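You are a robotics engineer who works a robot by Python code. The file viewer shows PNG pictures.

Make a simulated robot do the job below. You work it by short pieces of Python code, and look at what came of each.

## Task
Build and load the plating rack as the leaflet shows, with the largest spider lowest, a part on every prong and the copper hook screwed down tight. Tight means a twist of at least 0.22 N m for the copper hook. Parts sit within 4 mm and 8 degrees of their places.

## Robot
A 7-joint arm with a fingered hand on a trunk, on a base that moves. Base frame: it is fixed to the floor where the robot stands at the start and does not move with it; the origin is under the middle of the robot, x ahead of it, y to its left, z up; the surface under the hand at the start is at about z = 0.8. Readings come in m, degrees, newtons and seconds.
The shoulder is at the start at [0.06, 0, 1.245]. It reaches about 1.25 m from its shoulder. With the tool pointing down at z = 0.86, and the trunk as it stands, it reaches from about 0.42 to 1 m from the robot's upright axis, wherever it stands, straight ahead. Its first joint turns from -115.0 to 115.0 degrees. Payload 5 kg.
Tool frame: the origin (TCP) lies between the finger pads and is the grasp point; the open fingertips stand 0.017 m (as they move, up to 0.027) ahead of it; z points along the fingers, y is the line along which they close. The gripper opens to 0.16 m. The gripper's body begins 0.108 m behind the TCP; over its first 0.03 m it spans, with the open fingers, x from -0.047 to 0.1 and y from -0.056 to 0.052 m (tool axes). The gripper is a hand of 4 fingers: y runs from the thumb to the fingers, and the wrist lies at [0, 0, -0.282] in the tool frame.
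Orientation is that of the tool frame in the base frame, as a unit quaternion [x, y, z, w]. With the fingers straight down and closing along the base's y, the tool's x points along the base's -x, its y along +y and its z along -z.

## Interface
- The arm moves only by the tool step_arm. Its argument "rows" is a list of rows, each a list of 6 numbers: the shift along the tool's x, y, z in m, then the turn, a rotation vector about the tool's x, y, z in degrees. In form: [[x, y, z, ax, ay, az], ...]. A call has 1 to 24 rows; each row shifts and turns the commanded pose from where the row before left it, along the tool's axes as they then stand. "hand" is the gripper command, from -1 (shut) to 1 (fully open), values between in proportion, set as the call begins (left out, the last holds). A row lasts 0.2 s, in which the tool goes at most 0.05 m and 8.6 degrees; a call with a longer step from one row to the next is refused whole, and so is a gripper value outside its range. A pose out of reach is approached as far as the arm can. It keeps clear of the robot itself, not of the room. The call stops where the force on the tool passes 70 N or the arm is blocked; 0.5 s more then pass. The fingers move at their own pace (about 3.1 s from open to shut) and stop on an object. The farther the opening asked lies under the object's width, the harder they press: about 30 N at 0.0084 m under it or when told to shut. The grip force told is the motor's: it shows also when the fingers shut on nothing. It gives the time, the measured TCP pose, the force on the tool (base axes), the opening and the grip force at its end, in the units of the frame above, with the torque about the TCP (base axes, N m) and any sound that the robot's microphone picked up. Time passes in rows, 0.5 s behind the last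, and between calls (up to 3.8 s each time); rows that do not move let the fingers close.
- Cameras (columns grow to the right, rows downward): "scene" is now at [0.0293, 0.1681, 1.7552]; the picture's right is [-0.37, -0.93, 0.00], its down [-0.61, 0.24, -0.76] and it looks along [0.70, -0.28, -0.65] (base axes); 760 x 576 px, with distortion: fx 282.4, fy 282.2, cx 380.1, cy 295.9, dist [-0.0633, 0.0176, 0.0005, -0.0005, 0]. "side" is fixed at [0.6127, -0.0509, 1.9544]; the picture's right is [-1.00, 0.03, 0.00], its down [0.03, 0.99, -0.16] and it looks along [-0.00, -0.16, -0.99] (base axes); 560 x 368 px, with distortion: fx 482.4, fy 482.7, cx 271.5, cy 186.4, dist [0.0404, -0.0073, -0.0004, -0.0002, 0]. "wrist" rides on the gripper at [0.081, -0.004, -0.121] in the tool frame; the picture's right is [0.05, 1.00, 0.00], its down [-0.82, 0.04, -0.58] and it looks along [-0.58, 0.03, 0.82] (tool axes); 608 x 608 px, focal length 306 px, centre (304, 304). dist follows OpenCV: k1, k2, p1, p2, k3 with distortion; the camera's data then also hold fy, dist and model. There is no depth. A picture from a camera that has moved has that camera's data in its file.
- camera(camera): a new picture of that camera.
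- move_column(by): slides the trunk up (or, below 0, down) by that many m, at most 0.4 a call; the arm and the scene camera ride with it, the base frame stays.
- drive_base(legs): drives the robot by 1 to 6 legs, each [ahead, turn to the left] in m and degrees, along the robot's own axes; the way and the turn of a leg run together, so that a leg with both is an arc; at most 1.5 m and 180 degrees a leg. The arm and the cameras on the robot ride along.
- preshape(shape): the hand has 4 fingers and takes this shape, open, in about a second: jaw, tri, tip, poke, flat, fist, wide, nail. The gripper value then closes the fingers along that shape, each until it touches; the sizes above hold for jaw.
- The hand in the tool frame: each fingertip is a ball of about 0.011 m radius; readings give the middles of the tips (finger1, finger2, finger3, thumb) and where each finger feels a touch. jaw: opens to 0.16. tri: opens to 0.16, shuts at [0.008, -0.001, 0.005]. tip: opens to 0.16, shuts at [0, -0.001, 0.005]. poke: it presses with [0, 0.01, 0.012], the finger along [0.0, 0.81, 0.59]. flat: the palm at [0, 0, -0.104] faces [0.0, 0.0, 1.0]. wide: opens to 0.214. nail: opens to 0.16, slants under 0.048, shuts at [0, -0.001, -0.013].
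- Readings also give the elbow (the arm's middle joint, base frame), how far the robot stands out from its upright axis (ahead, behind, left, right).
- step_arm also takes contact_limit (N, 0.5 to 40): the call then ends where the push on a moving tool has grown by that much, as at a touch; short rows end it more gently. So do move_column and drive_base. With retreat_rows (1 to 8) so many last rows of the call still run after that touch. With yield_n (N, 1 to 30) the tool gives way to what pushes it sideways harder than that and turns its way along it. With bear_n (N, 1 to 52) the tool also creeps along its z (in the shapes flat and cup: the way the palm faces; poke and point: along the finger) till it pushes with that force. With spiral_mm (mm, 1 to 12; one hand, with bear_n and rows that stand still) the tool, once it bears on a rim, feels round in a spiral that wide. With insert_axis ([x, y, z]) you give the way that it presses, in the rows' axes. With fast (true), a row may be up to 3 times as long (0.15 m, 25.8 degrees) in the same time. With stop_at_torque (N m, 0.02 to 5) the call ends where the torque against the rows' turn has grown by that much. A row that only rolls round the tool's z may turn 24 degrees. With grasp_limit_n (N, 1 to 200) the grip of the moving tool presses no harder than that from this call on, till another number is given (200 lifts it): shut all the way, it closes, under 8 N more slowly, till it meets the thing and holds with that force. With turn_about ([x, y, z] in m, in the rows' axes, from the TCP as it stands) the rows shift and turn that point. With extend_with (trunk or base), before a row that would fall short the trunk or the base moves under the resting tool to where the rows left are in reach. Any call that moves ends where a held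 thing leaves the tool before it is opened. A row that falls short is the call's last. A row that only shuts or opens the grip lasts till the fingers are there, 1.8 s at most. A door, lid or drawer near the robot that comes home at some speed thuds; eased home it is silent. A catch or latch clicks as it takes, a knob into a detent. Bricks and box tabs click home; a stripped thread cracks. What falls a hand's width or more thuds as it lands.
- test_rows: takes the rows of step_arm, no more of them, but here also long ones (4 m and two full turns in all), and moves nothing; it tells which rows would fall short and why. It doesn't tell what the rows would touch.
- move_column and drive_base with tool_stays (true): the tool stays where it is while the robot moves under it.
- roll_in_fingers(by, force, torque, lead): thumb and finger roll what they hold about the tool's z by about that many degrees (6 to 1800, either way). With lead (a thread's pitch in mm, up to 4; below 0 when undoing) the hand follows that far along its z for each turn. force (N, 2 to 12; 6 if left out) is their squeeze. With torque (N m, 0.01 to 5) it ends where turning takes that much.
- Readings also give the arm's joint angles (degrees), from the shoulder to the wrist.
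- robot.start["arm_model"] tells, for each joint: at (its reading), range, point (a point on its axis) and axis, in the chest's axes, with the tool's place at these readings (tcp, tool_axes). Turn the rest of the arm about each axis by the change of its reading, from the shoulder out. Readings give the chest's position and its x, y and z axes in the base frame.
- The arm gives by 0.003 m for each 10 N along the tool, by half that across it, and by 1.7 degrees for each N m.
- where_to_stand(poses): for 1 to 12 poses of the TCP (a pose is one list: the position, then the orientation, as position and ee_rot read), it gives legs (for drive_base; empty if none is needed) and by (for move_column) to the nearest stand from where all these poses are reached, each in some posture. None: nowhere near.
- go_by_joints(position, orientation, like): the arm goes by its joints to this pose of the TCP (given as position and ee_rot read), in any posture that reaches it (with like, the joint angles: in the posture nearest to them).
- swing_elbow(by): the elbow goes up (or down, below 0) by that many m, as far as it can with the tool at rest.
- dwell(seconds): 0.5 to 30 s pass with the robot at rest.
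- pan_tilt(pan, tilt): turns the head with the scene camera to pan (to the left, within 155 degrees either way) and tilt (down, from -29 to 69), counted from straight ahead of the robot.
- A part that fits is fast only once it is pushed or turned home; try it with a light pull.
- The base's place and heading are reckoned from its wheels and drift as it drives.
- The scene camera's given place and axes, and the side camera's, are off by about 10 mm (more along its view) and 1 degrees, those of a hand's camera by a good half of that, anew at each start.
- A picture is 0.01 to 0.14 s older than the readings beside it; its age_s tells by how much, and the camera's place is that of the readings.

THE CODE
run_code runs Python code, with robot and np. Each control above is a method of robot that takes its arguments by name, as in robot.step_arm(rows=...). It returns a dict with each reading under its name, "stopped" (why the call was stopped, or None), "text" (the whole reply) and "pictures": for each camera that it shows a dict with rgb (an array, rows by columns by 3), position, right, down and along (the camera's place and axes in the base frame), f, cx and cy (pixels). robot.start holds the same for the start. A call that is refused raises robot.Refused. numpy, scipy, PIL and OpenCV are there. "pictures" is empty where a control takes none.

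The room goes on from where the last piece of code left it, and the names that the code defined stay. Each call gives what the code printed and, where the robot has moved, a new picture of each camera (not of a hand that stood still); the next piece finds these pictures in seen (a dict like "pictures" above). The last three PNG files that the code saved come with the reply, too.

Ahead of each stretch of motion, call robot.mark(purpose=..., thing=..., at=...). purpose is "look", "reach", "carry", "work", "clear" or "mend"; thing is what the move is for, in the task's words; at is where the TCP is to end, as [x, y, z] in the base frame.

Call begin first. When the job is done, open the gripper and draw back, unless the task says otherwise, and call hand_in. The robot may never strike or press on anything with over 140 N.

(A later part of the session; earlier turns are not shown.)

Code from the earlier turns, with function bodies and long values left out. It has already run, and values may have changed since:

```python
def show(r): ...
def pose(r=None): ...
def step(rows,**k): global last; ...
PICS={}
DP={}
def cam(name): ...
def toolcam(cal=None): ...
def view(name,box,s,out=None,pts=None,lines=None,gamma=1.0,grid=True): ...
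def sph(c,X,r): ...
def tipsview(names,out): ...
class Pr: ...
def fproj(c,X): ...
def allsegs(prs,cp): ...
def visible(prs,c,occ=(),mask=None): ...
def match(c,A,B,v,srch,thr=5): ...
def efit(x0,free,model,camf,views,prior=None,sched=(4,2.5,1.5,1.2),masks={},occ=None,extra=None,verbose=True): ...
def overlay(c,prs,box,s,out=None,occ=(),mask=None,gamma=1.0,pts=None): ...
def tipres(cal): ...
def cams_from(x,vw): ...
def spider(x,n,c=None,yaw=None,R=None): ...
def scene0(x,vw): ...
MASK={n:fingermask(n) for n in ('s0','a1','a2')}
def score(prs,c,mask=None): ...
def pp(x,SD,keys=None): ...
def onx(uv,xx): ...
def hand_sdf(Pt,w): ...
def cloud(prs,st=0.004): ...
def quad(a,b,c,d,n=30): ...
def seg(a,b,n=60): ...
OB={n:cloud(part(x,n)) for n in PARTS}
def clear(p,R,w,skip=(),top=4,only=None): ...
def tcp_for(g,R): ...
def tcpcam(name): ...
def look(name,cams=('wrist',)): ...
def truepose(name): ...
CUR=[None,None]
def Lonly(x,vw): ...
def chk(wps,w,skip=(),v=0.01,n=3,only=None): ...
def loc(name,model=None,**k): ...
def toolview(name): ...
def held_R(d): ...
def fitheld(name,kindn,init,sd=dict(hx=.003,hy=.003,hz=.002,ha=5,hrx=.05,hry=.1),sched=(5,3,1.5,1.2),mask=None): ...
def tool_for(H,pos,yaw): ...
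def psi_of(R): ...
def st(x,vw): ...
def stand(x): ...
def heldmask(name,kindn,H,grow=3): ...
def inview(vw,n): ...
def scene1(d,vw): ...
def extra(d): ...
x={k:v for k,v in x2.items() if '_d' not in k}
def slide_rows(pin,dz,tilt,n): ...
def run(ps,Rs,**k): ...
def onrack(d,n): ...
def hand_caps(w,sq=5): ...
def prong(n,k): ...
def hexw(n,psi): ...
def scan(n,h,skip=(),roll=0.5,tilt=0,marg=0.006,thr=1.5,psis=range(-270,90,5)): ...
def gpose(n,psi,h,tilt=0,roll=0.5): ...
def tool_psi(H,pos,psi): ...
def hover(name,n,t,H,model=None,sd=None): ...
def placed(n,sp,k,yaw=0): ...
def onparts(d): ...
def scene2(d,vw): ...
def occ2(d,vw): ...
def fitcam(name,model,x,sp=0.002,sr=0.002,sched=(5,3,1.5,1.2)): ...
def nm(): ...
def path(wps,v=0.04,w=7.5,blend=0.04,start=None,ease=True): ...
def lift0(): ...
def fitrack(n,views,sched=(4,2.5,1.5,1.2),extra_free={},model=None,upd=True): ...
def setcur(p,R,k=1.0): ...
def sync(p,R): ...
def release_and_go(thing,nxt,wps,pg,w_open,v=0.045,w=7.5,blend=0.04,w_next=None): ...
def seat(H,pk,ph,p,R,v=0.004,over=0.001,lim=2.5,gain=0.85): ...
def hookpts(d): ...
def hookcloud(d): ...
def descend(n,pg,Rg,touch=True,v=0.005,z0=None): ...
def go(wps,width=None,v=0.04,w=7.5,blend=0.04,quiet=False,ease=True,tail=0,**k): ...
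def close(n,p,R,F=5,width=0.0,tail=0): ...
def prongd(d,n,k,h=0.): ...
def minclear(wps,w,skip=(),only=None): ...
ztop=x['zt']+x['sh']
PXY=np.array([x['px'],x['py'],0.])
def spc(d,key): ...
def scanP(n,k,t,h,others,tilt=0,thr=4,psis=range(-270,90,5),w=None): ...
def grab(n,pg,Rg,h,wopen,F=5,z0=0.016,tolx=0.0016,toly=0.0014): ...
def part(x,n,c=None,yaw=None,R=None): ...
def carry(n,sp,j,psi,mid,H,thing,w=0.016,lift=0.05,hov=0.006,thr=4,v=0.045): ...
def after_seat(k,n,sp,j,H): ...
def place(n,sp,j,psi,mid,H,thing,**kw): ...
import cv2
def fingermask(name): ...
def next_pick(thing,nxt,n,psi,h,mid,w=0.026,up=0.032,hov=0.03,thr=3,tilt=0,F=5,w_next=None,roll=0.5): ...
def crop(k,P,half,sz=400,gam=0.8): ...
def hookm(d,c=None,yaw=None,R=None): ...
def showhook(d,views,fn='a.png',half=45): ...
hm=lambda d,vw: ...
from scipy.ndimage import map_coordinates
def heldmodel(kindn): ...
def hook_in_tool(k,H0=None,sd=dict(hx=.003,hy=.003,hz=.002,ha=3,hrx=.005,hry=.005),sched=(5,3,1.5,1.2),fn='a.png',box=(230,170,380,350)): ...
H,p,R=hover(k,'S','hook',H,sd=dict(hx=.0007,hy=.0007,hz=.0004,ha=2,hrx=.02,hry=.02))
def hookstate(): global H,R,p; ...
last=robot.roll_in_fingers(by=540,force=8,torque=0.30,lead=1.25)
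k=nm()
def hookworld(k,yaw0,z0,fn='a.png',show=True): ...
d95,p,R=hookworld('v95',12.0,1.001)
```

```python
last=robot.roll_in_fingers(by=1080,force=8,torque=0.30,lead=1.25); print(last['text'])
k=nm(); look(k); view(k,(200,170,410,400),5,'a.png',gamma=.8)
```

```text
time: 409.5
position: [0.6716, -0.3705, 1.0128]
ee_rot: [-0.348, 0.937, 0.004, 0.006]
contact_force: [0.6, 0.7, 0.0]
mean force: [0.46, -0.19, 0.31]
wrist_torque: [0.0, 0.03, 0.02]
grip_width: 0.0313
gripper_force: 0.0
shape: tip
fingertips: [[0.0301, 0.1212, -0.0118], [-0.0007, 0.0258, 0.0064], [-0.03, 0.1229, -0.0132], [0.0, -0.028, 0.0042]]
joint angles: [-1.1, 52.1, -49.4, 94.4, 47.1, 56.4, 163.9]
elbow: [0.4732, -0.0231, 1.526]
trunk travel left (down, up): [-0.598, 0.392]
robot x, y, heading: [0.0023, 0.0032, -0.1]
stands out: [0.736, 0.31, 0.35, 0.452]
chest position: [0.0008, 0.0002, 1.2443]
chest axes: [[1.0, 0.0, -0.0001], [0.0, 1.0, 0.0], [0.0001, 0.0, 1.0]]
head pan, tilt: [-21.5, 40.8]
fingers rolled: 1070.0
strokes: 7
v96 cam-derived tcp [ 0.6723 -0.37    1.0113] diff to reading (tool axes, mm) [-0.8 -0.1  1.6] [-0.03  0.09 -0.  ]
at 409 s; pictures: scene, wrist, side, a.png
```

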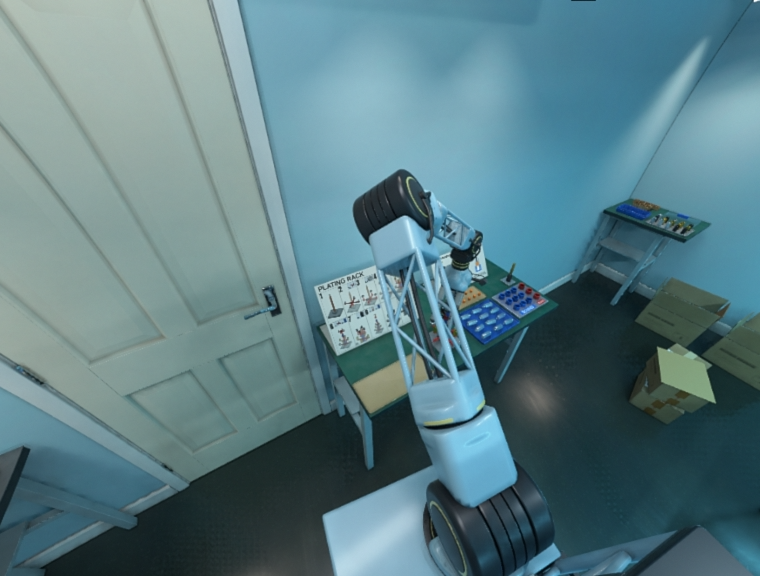

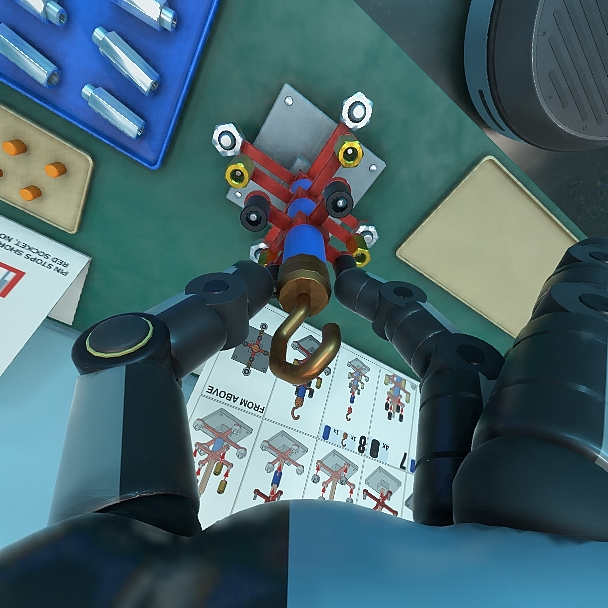

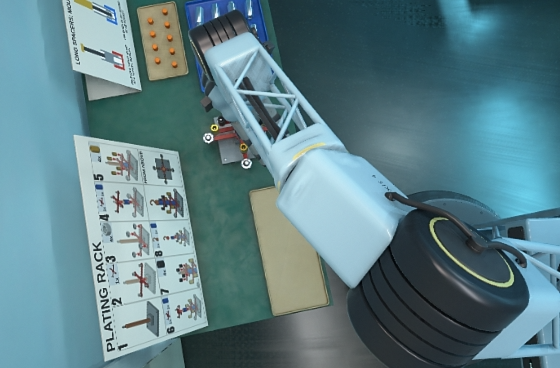

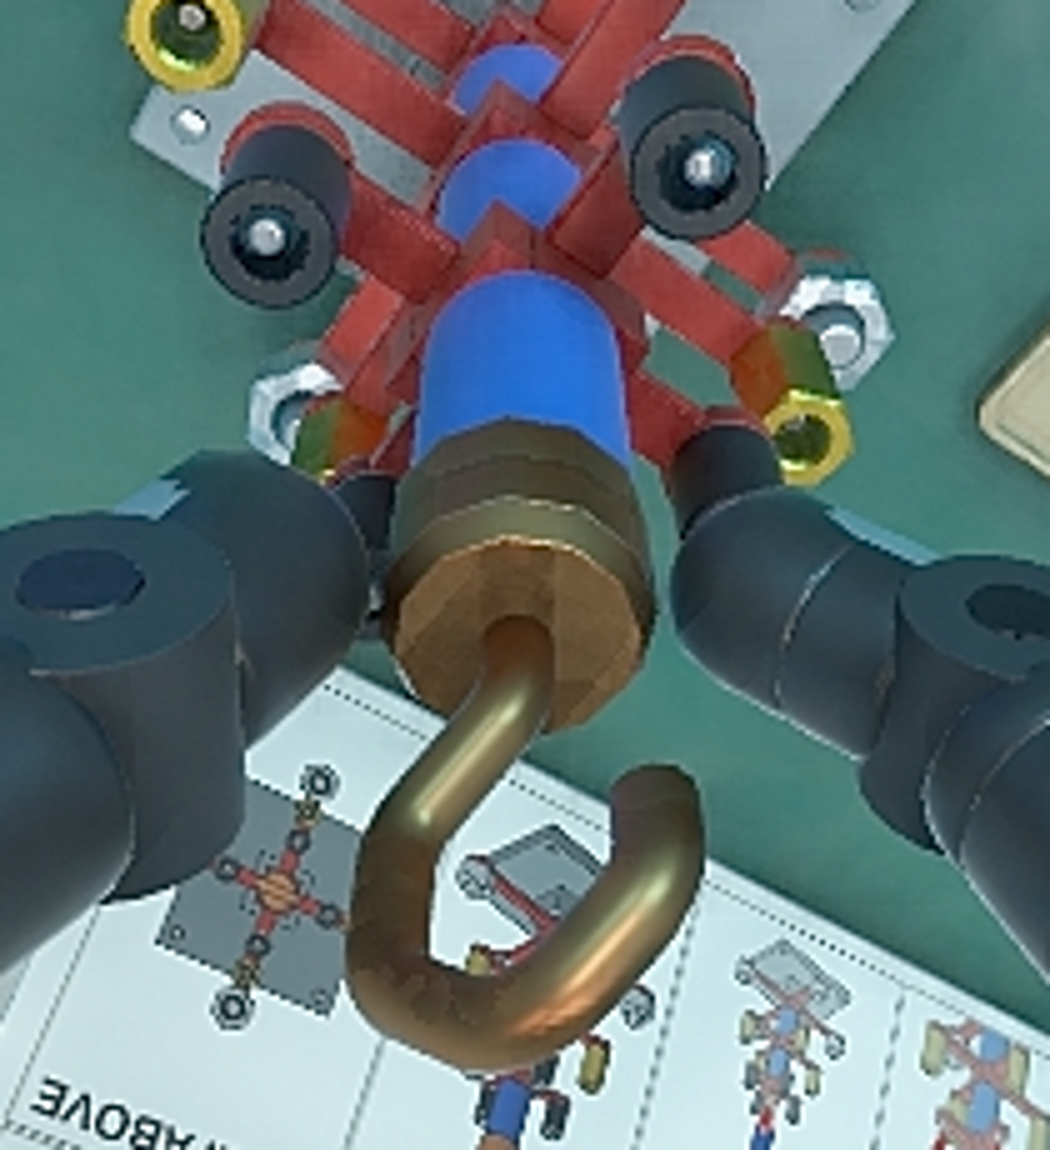

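```python
print({k_:v for k_,v in last.items() if k_ not in ('text','pictures')})
best=[]
for y0 in (0,10,20):
    d96,p,R=hookworld('v96',y0,0.9988,show=(y0==10))
print(psi_of(R))
for k_ in ('v94','v95','v96'): print(k_,'reading z',PICS[k_].get('pose',None) if isinstance(PICS[k_],dict) else None, truepose(k_)[0])
```

```text
{'stopped': None, 'time': 409.5, 'position': [0.6716, -0.3705, 1.0128], 'ee_rot': [-0.348, 0.937, 0.004, 0.006], 'contact_force': [0.6, 0.7, 0.0], 'mean force': [0.46, -0.19, 0.31], 'wrist_torque': [0.0, 0.03, 0.02], 'grip_width': 0.0313, 'gripper_force': 0.0, 'shape': 'tip', 'fingertips': [[0.0301, 0.1212, -0.0118], [-0.0007, 0.0258, 0.0064], [-0.03, 0.1229, -0.0132], [0.0, -0.028, 0.0042]], 'joint angles': [-1.1, 52.1, -49.4, 94.4, 47.1, 56.4, 163.9], 'elbow': [0.4732, -0.0231, 1.526], 'trunk travel left (down, up)': [-0.598, 0.392], 'robot x, y, heading': [0.0023, 0.0032, -0.1], 'stands out': [0.736, 0.31, 0.35, 0.452], 'chest position': [0.0008, 0.0002, 1.2443], 'chest axes': [[1.0, 0.0, -0.0001], [0.0, 1.0, 0.0], [0.0001, 0.0, 1.0]], 'head pan, tilt': [-21.5, 40.8], 'fingers rolled': 1070.0, 'strokes': 7}
{'v96': (573, 0.37)}
gap mm -0.56 +- 0.26 yaw 2.9 spiders [np.float64(9.54), np.float64(9.02), np.float64(8.01)] tcp [ 0.6717 -0.3702  1.0123] hook in tool [ 0.4  0.1 14.1]
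{'v96': (568, 0.37)}
gap mm -0.58 +- 0.26 yaw 5.3 spiders [np.float64(9.55), np.float64(9.02), np.float64(8.05)] tcp [ 0.6717 -0.3702  1.0123] hook in tool [ 0.5  0.1 14.1]
{'v96': (563, 0.39)}
gap mm -0.39 +- 0.26 yaw 23.4 spiders [np.float64(9.54), np.float64(9.03), np.float64(8.05)] tcp [ 0.6717 -0.3702  1.0122] hook in tool [ 0.4  0.1 13.8]
40.74939073008083
v94 reading z None [ 0.6717 -0.37    1.021 ]
v95 reading z None [ 0.6716 -0.3702  1.0164]
v96 reading z None [ 0.6717 -0.3702  1.0122]
at 409 s; pictures: a.png
```

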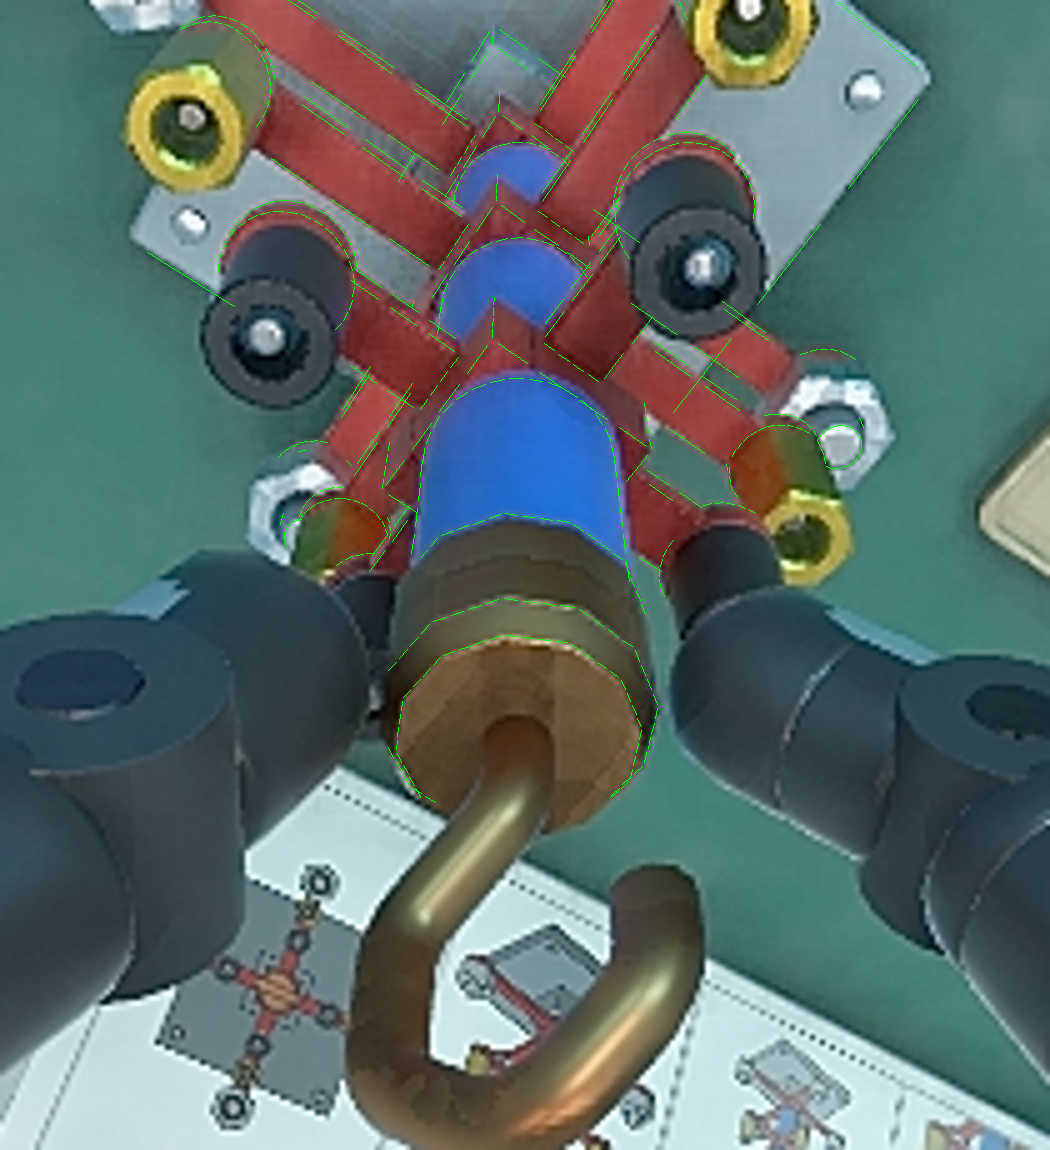

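```python
def ringpts(c,az):
    a=np.radians(np.arange(-30,205,15)); u=np.r_[0,0,0.015*np.cos(a)]; z=np.r_[0.021,0.029,0.051+0.015*np.sin(a)]
    return np.array(c)+np.c_[u*np.cos(np.radians(az)),u*np.sin(np.radians(az)),z]
def ringfit(k,c):
    im=PICS[k]['rgb'].astype(float); cop=((im[...,0]>im[...,2]*1.35+4)&(im[...,1]>im[...,0]*0.45)&(im[...,0]>=im[...,1]*0.98)).astype(np.float32); cop=cv2.GaussianBlur(cop,(0,0),3); o=[]
    for az in range(0,360,2):
        P=ringpts(c,az); P=np.vstack([P[1:-1]+(P[2:]-P[1:-1])*f for f in (0,.33,.66)]); u=fproj(cam(k),P); o.append((map_coordinates(cop,[u[:,1],u[:,0]],order=1).mean(),az))
    return max(o)
for k_,z in (('v94',1.0044),('v95',1.0015),('v96',0.9985)): print(k_,ringfit(k_,[x['px'],x['py'],z]))
az=ringfit('v96',[x['px'],x['py'],0.9985])[1]
view('v96',(230,220,380,400),6,'a.png',lines=[fproj(cam('v96'),ringpts([x['px'],x['py'],0.9985],az))],gamma=.8)
```

```text
v94 (np.float32(0.88984317), 218)
v95 (np.float32(0.74319226), 30)
v96 (np.float32(0.7369103), 348)
at 409 s; pictures: a.png
```

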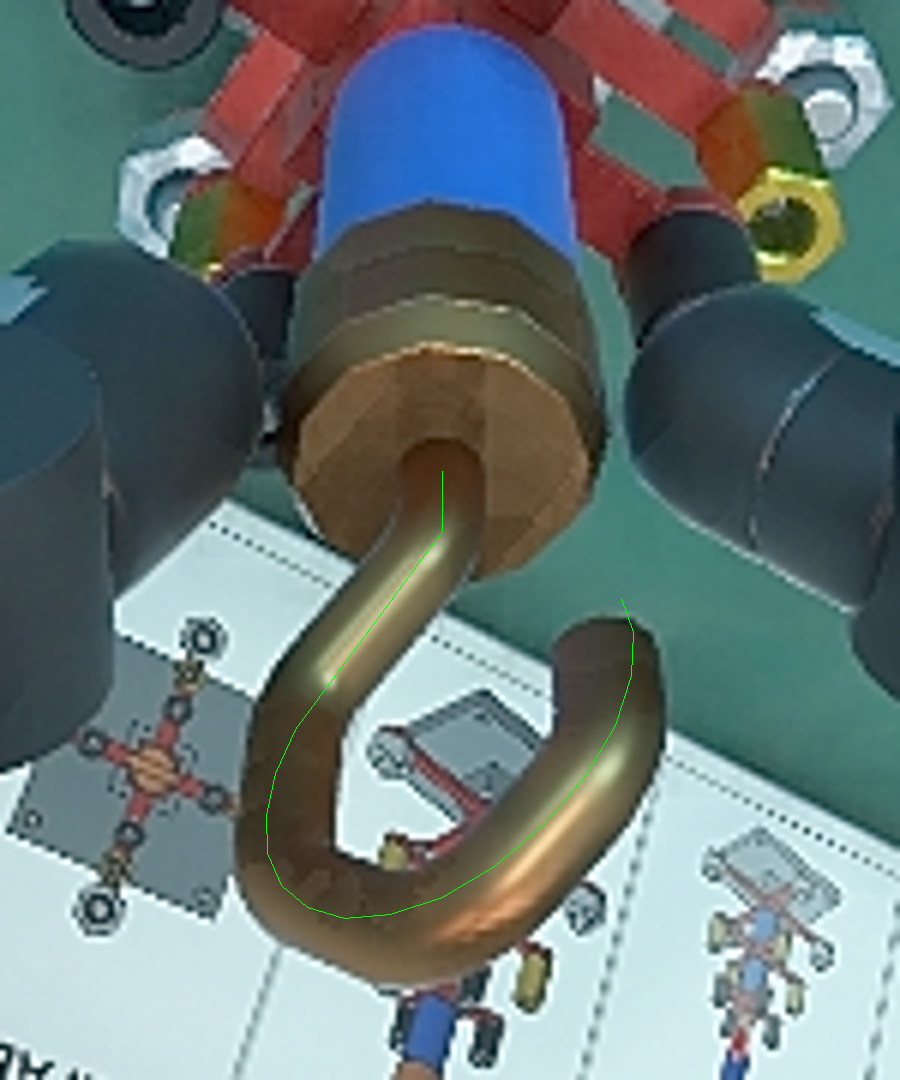

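```python
obs=np.array([[430,199],[510,214],[352,220],[430,296],[525,310],[345,318]])/6+[230,220]
c=cam('v96'); o=[]
for yw in np.arange(0,30,1.):
    a=np.radians(yw+15+30*np.arange(12)); r_=x['kR']/np.cos(np.pi/12); 
    V=np.vstack([np.c_[x['px']+r_*np.cos(a),x['py']+r_*np.sin(a),np.full(12,z)] for z in (0.9983,0.9983+x['kH'])]); u=fproj(c,V)
    o.append((round(float(np.sqrt(np.mean([np.min(((u-q)**2).sum(1)) for q in obs]))),2),yw))
print(sorted(o)[:4])
```

```text
[(0.74, np.float64(3.0)), (0.75, np.float64(2.0)), (1.01, np.float64(1.0)), (1.01, np.float64(4.0))]
at 409 s; pictures: none, as the robot has not moved
```

```python
p,R=truepose('v96'); setcur(p,pose()[1]); print(CUR[1].apply([0,0,1]))
robot.mark(purpose='work',thing='copper hook',at=[float(a) for a in p])
rows=[[0,0,0,0,0,a] for a in (-12,-23,-23,-23,-23,-23,-14.8)]
step(rows); print(last['stopped'],last['position'],last['contact_force'],last['wrist_torque'],last['joint angles'],last.get('touch'))
k=nm(); look(k); d97,p,R=hookworld(k,2.5,0.9985); print(psi_of(R),R.apply([0,0,1]),ringfit(k,[x['px'],x['py'],0.9985]))
```

```text
[ 0.0085  0.0117 -0.9999]
None [0.6725, -0.3677, 1.0119] [-0.1, 0.0, 0.1] [-0.03, -0.04, 0.01] [18.6, 42.3, -18.0, 94.2, 17.2, 46.4, 43.2] None
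v97 cam-derived tcp [ 0.6717 -0.3696  1.0113] diff to reading (tool axes, mm) [-0.9  1.9  0.6] [-0.02  0.08  0.03]
{'v97': (491, 0.31)}
gap mm -1.24 +- 0.25 yaw 2.5 spiders [np.float64(9.44), np.float64(9.04), np.float64(8.02)] tcp [ 0.6736 -0.3687  1.0114] hook in tool [-2.3  1.6 13.8]
-177.36212364550303 [-0.0038  0.0076 -1.    ] (np.float32(0.88380045), 356)
at 412 s; pictures: scene, wrist, side, a.png
```

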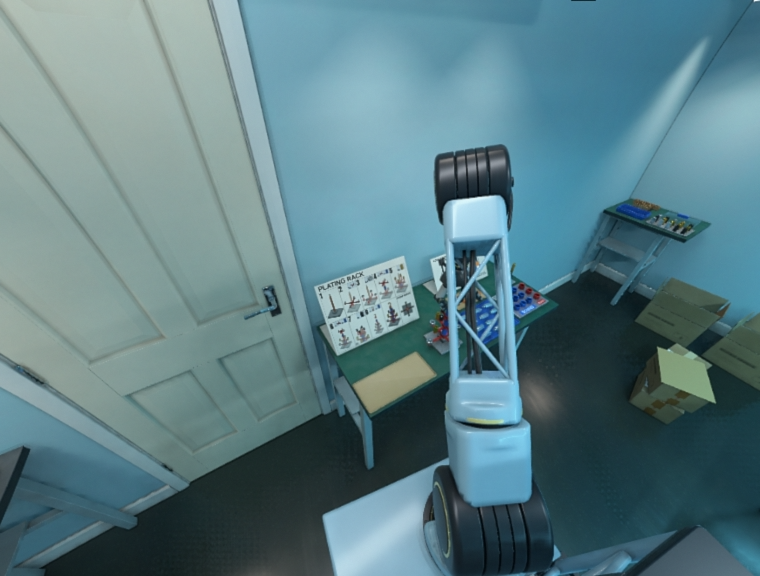

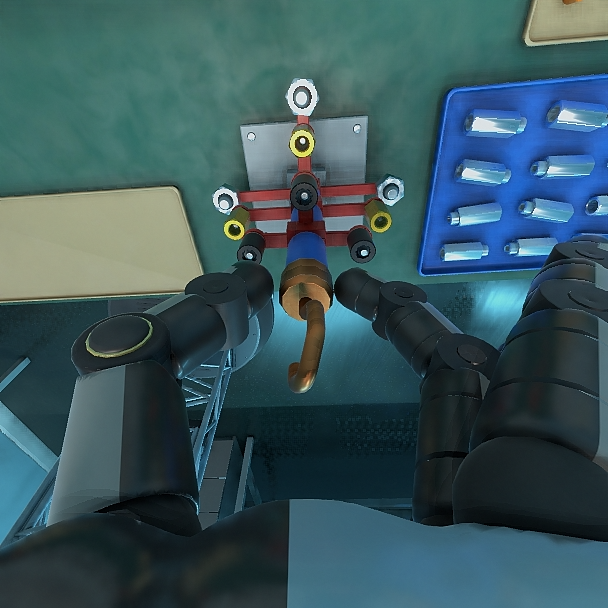

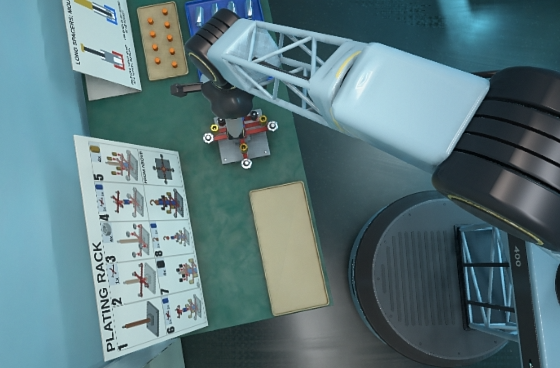

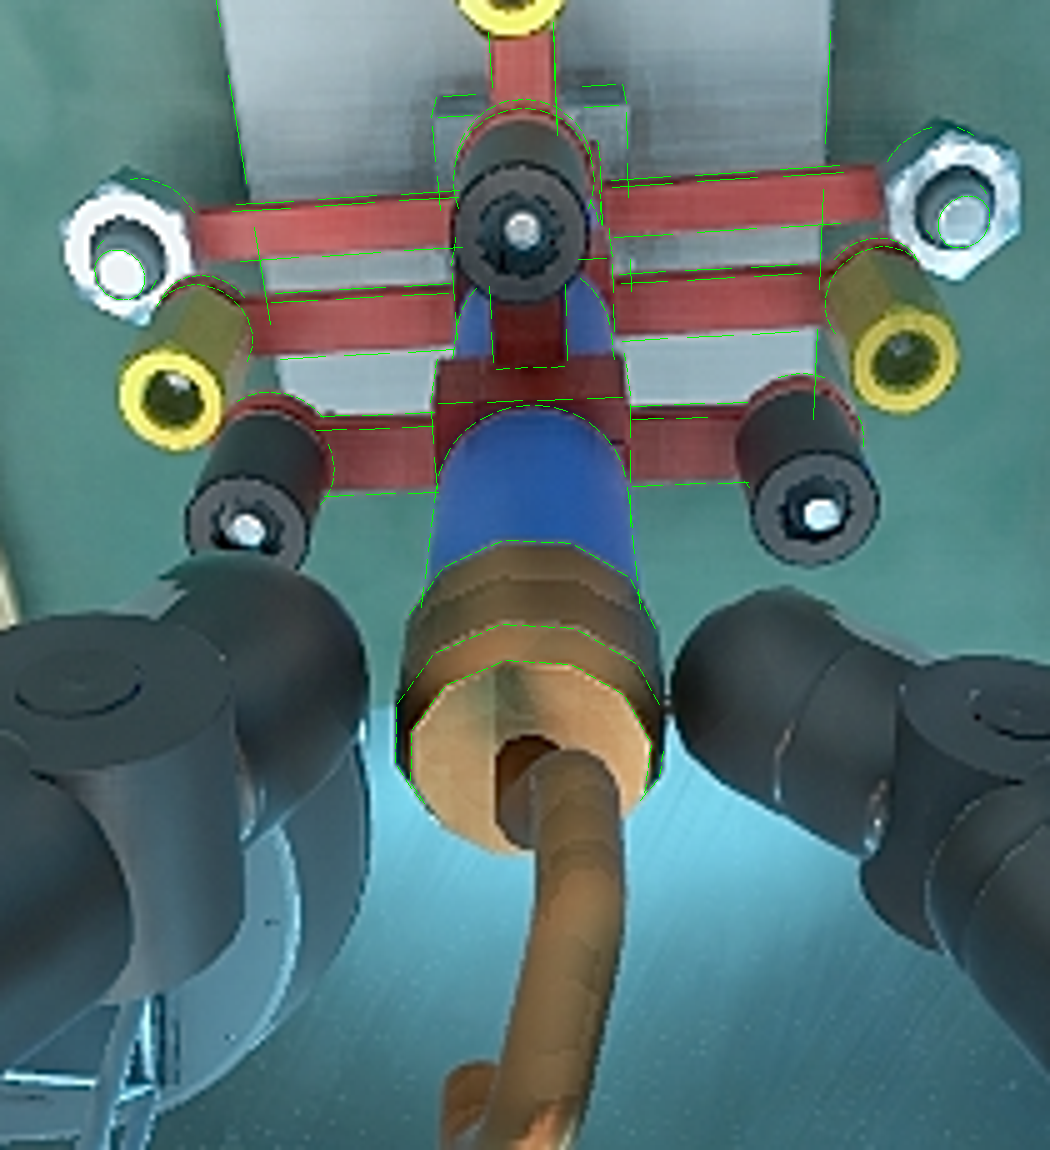

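```python
setcur(p,R)
go([(CUR[0]+R.apply([-0.0016,0.0014,-0.0012]),CUR[1])],width=0.0,grasp_limit_n=25,tail=5); print(last['fingertips'])
k=nm(); look(k); d98,p,R=hookworld(k,2.5,0.9985); print(psi_of(R))
```

```text
t 413.9 pos [0.6704, -0.3703, 1.0128] F [2.4, -0.5, -2.0] T [-0.16, -0.01, 0.11] w 0.0238 gf 25.2 stop  rows 6 err [-1.7 -0.1  0.2] [-0.21 -0.1  -0.  ] J [18.6, 42.2, -18.1, 94.5, 17.1, 46.2, 43.2]
   ['mean force: [0.76, -0.42, -0.02]', 'touch: [-, [-0.0012, 0.0126, 0.0056], -, [0.0006, -0.014, 0.0008]]']
[[0.0311, 0.1028, 0.0018], [-0.0005, 0.0201, 0.0059], [-0.0298, 0.0984, 0.0031], [0.0, -0.0232, 0.0029]]
v98 cam-derived tcp [ 0.6714 -0.3712  1.0109] diff to reading (tool axes, mm) [1.  0.9 1.9] [0.09 0.16 0.14]
{'v98': (484, 0.31)}
gap mm -1.39 +- 0.26 yaw 2.7 spiders [np.float64(9.49), np.float64(9.13), np.float64(7.9)] tcp [ 0.6715 -0.3702  1.0116] hook in tool [-0.1  0.1 14.2]
-177.4840864381345
at 414 s; pictures: scene, wrist, side, a.png
```

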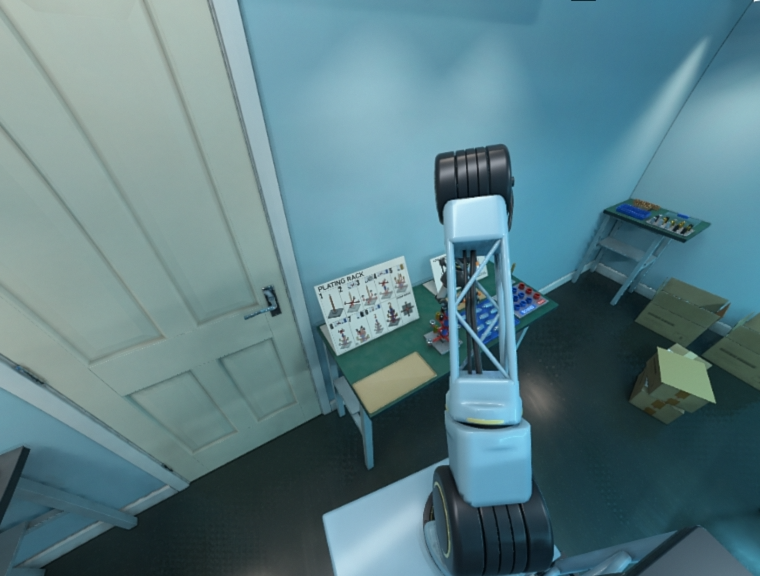

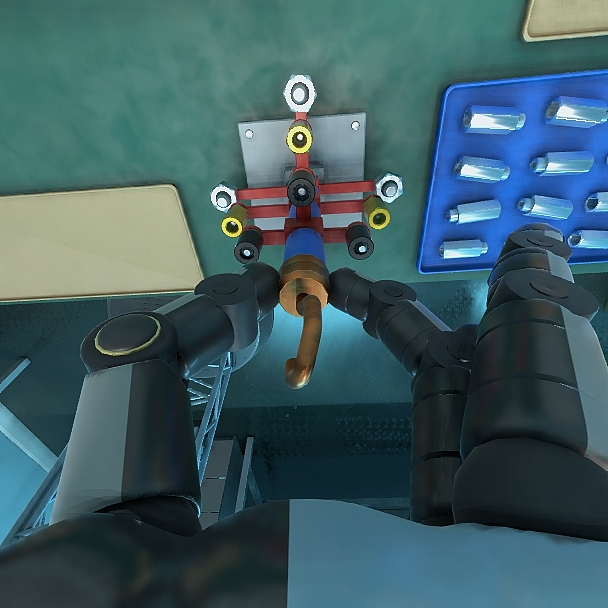

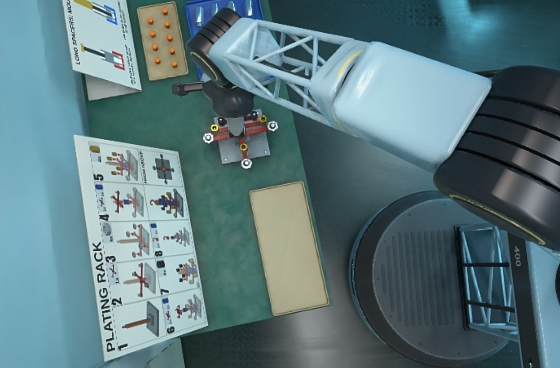

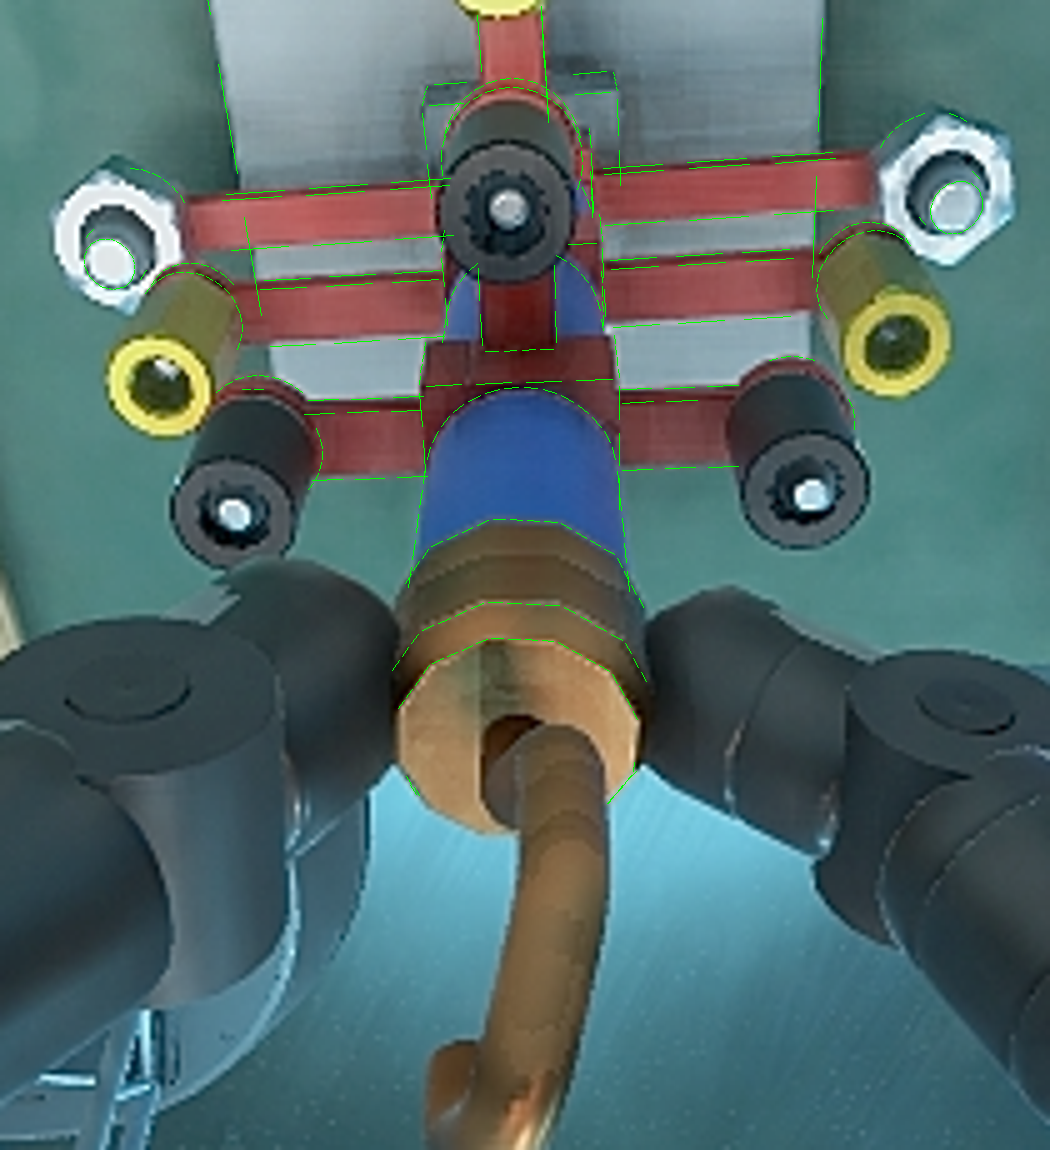

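```python
psi0=psi_of(pose()[1])
step([[0,0,0,0,0,2.5]]*24,stop_at_torque=0.24); print(last['text'])
print('turned',psi0-psi_of(pose()[1]))
k=nm(); look(k); d99,p,R=hookworld(k,2.5-(psi0-psi_of(pose()[1]))*0.6,0.9985); print(psi_of(R),ringfit(k,[x['px'],x['py'],0.9985]))
```

```text
time: 417.6
position: [0.6705, -0.3703, 1.0127]
ee_rot: [0.992, -0.123, 0.002, -0.001]
contact_force: [-0.7, 0.4, 0.1]
wrist_torque: [-0.08, -0.01, 0.18]
grip_width: 0.0234
gripper_force: 25.3
shape: tip
fingertips: [[0.0311, 0.1028, 0.0018], [-0.0005, 0.0201, 0.0059], [-0.0298, 0.0984, 0.0031], [0.0, -0.0232, 0.0029]]
touch: [-, [-0.0015, 0.013, 0.0054], -, [0.0016, -0.0136, 0.0021]]
joint angles: [15.8, 42.9, -22.1, 94.6, 20.9, 46.6, 57.1]
elbow: [0.4076, -0.1146, 1.5836]
joints allow a turn about the tool's z of: [140.0, -290.0]
trunk travel left (down, up): [-0.598, 0.392]
robot x, y, heading: [0.0023, 0.0032, -0.1]
stands out: [0.777, 0.31, 0.35, 0.494]
chest position: [0.0008, 0.0001, 1.2443]
chest axes: [[1.0, 0.0, -0.0001], [0.0, 1.0, 0.0001], [0.0001, -0.0001, 1.0]]
head pan, tilt: [-21.5, 40.8]
stopped in row 9: the torque grew by the amount asked; the commanded pose is now the measured one
turned -343.2280932810388
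v99 cam-derived tcp [ 0.6702 -0.3704  1.0128] diff to reading (tool axes, mm) [-0.2  0.2 -0.1] [ 0.04 -0.08  0.13]
{'v99': (571, 0.35)}
gap mm -1.56 +- 0.26 yaw 201.0 spiders [np.float64(9.55), np.float64(9.23), np.float64(7.8)] tcp [ 0.6723 -0.3704  1.0129] hook in tool [-0.9  0.1 15.6]
165.72951490011826 (np.float32(0.95796967), 338)
at 418 s; pictures: scene, wrist, side, a.png
```

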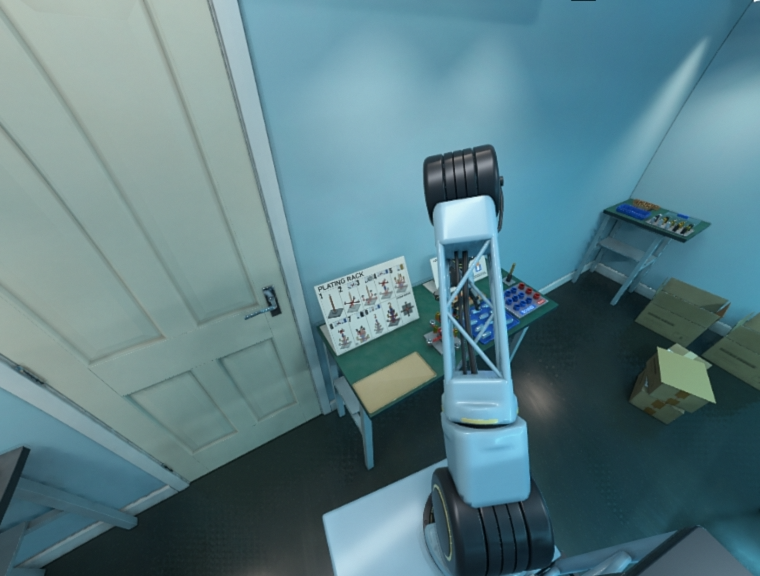

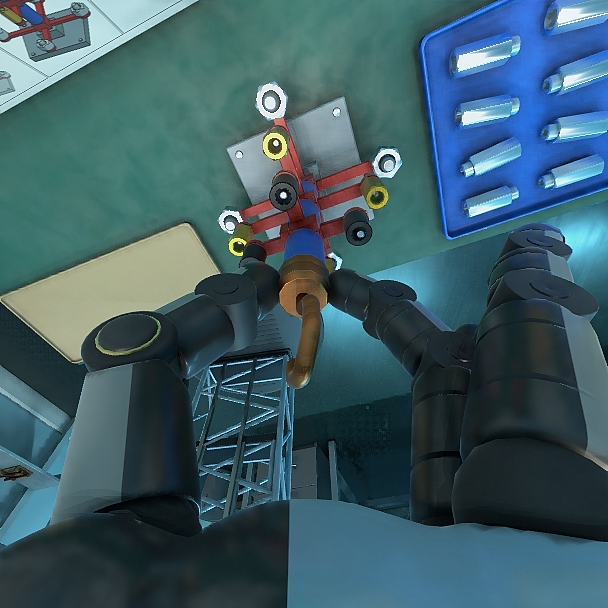

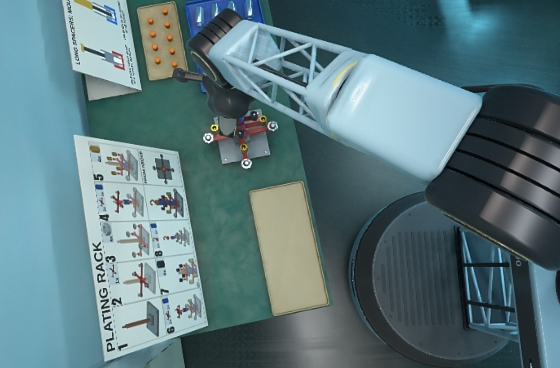

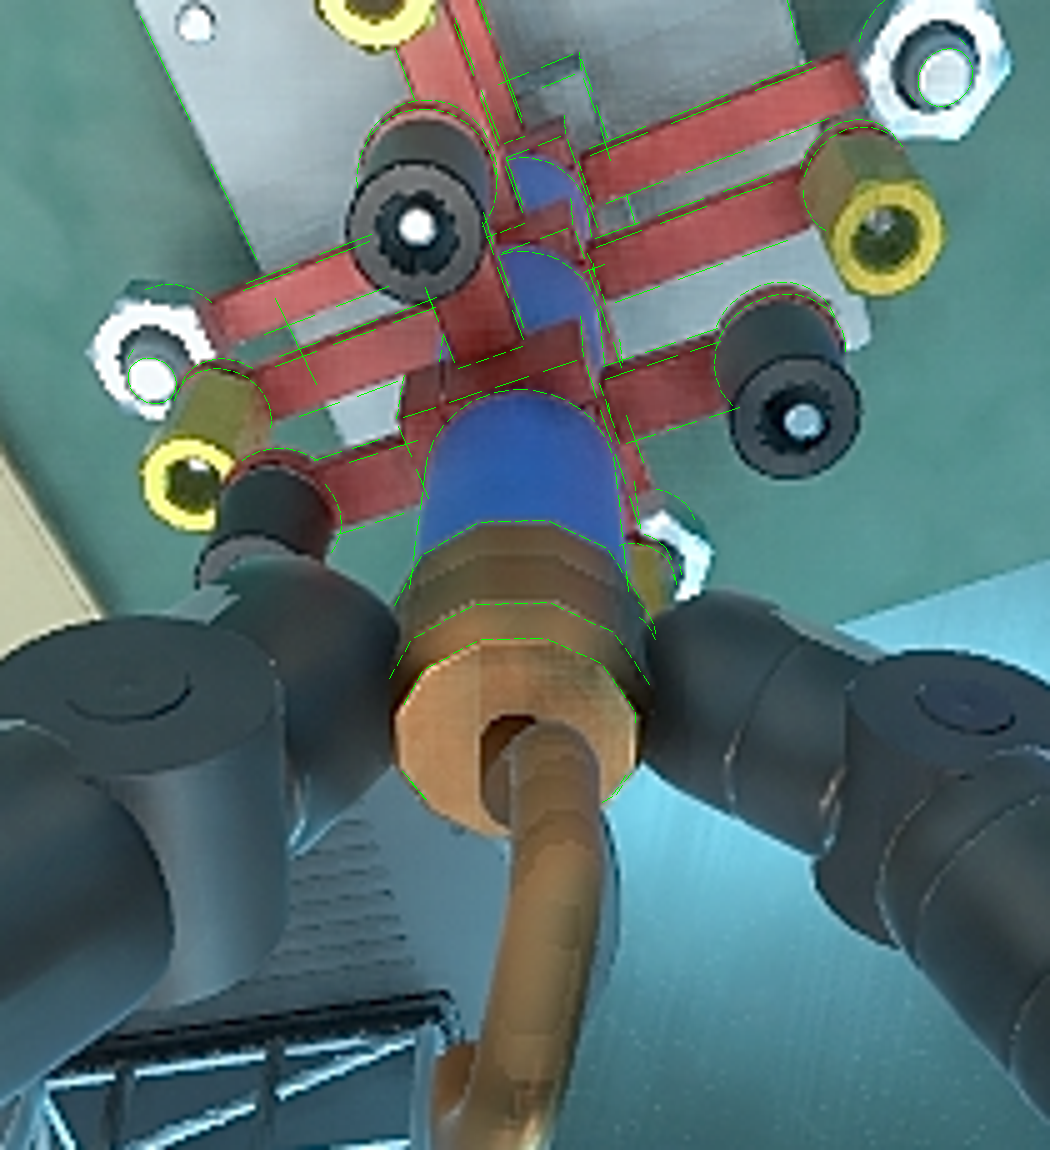

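```python
psi0=psi_of(pose()[1])
step([[0,0,0,0,0,2.0]]*5,stop_at_torque=0.22); print(last['stopped'],last['contact_force'],last['wrist_torque'],[l for l in last['text'].split('\n') if 'sound' in l or 'heard' in l or 'touch' in l])
print('turned',psi0-psi_of(pose()[1]))
k=nm(); look(k); d100,p,R=hookworld(k,201-7,0.9980); print(psi_of(R),ringfit(k,[x['px'],x['py'],0.9985]))
```

```text
stopped in row 5: the torque grew by the amount asked; the commanded pose is now the measured one [-0.3, 0.3, 0.3] [-0.1, -0.02, 0.37] ['touch: [-, [-0.0015, 0.0143, 0.0053], -, [0.0022, -0.0139, 0.0029]]']
turned 7.068058266796413
v100 cam-derived tcp [ 0.6705 -0.3715  1.0121] diff to reading (tool axes, mm) [0.5 1.2 0.6] [-0.02  0.01 -0.06]
{'v100': (559, 0.38)}
gap mm -1.02 +- 0.26 yaw 195.2 spiders [np.float64(9.51), np.float64(9.43), np.float64(7.9)] tcp [ 0.672  -0.3704  1.013 ] hook in tool [-0.6  0.1 15.3]
158.8712358389703 (np.float32(0.9664449), 332)
at 419 s; pictures: scene, wrist, side, a.png
```

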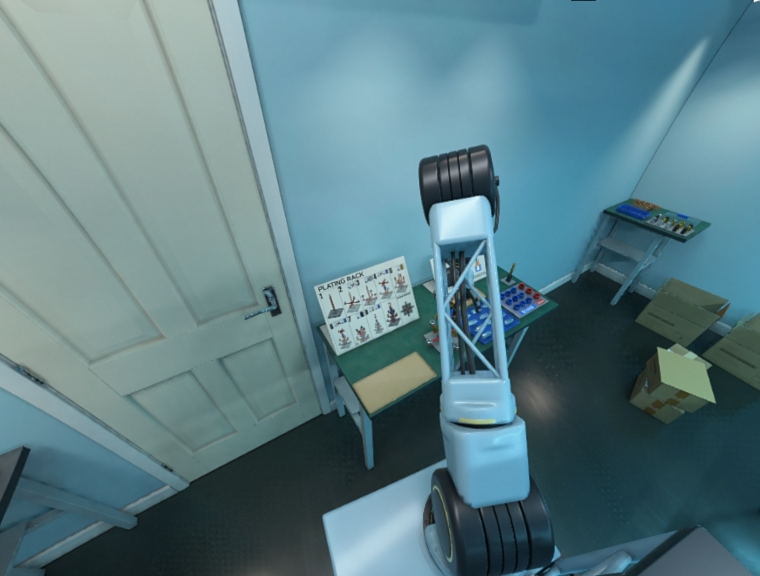

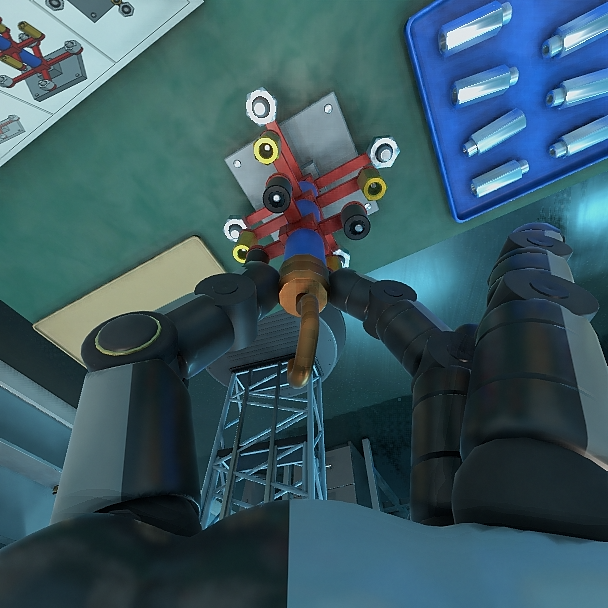

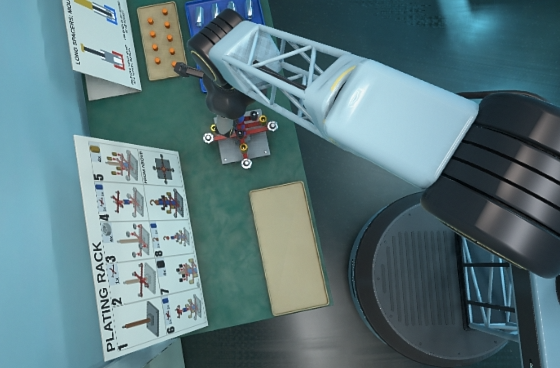

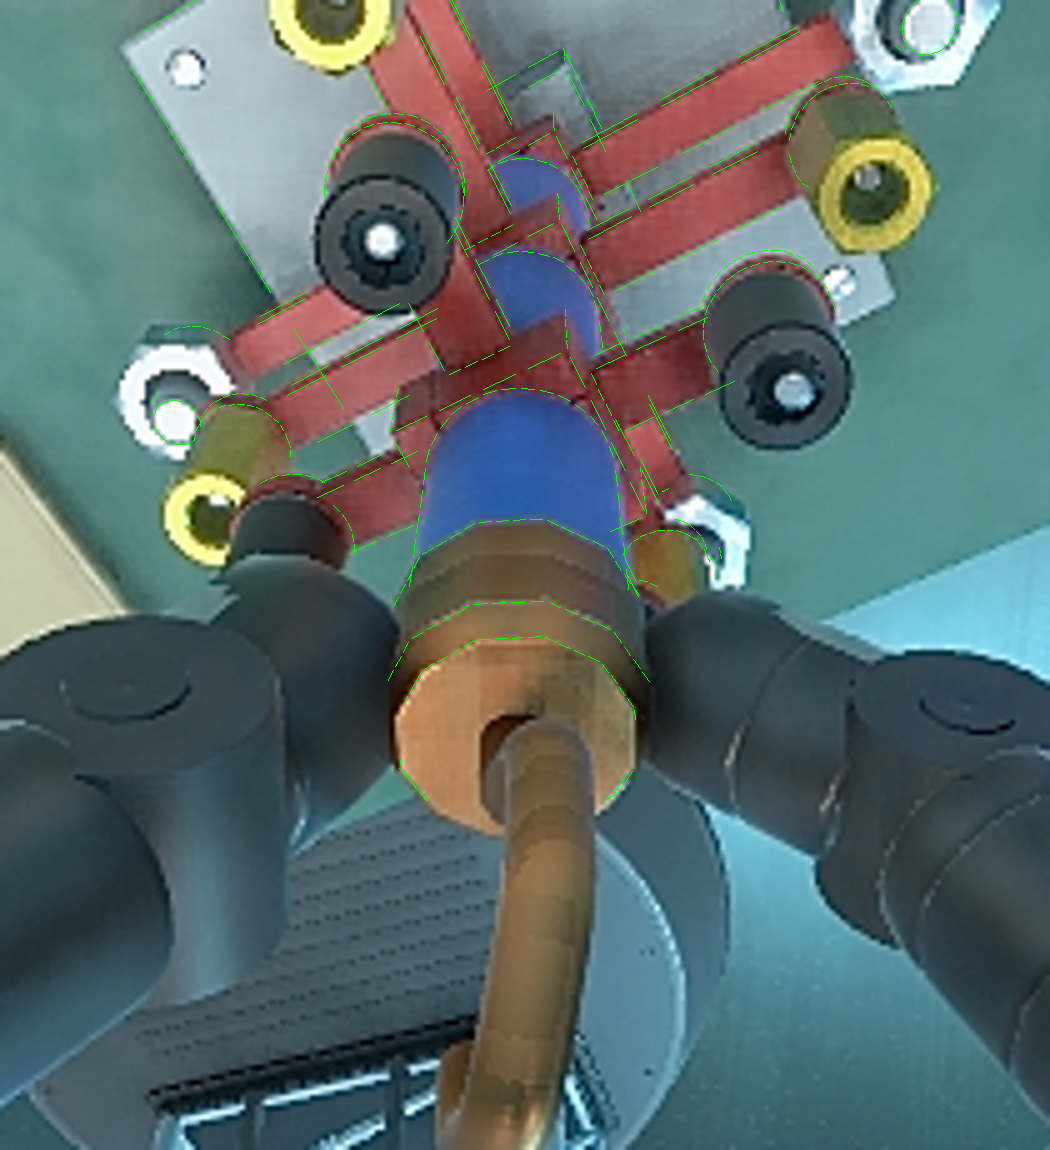

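```python
print([l for l in last['text'].split('\n') if not l.startswith(('time','position','ee_rot','fingertips','joint','elbow','trunk','robot x','stands','chest','head'))])
setcur(p,R)
up=CUR[0]+[0,0,0.115]
wps=[(CUR[0]+[0,0,0.02],CUR[1],0.012),(up,CUR[1],0.035)]
OB['hook']=np.vstack([cloud(hookm(x,c=(x['px'],x['py'],0.998),yaw=15)),ringpts([x['px'],x['py'],0.998],330)])
print(minclear(wps,0.06))
robot.mark(purpose='clear',thing='copper hook',at=[float(a) for a in up])
go([tuple(CUR)],width=0.06,quiet=True); print(last['grip_width'],last['contact_force'],last['wrist_torque'],last.get('touch'))
go(wps,width=0.16)
k=nm(); look(k); view(k,(190,60,420,330),4.5,'a.png',gamma=.8)
```

```text
['contact_force: [-0.3, 0.3, 0.3]', 'wrist_torque: [-0.1, -0.02, 0.37]', 'grip_width: 0.0234', 'gripper_force: 24.9', 'shape: tip', 'touch: [-, [-0.0015, 0.0143, 0.0053], -, [0.0022, -0.0139, 0.0029]]', 'stopped in row 5: the torque grew by the amount asked; the commanded pose is now the measured one']
(16.8, 'hook', 'fin2', 0, 13)
0.06 [-0.4, -0.3, -0.2] [0.0, -0.01, 0.0] None
t 423.7 pos [0.6717, -0.3706, 1.1243] F [-0.5, 0.6, -0.6] T [0.02, 0.0, 0.01] w 0.1585 gf 0.1 stop  rows 6 err [-0.3 -0.2 -3.7] [-0.08 -0.16 -0.55] J [12.6, 35.9, -27.0, 91.7, 18.9, 56.8, 66.2]
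v101 cam-derived tcp [ 0.6718 -0.3708  1.1244] diff to reading (tool axes, mm) [ 0.2  0.2 -0.1] [0.11 0.06 0.15]
at 424 s; pictures: scene, wrist, side, a.png
```

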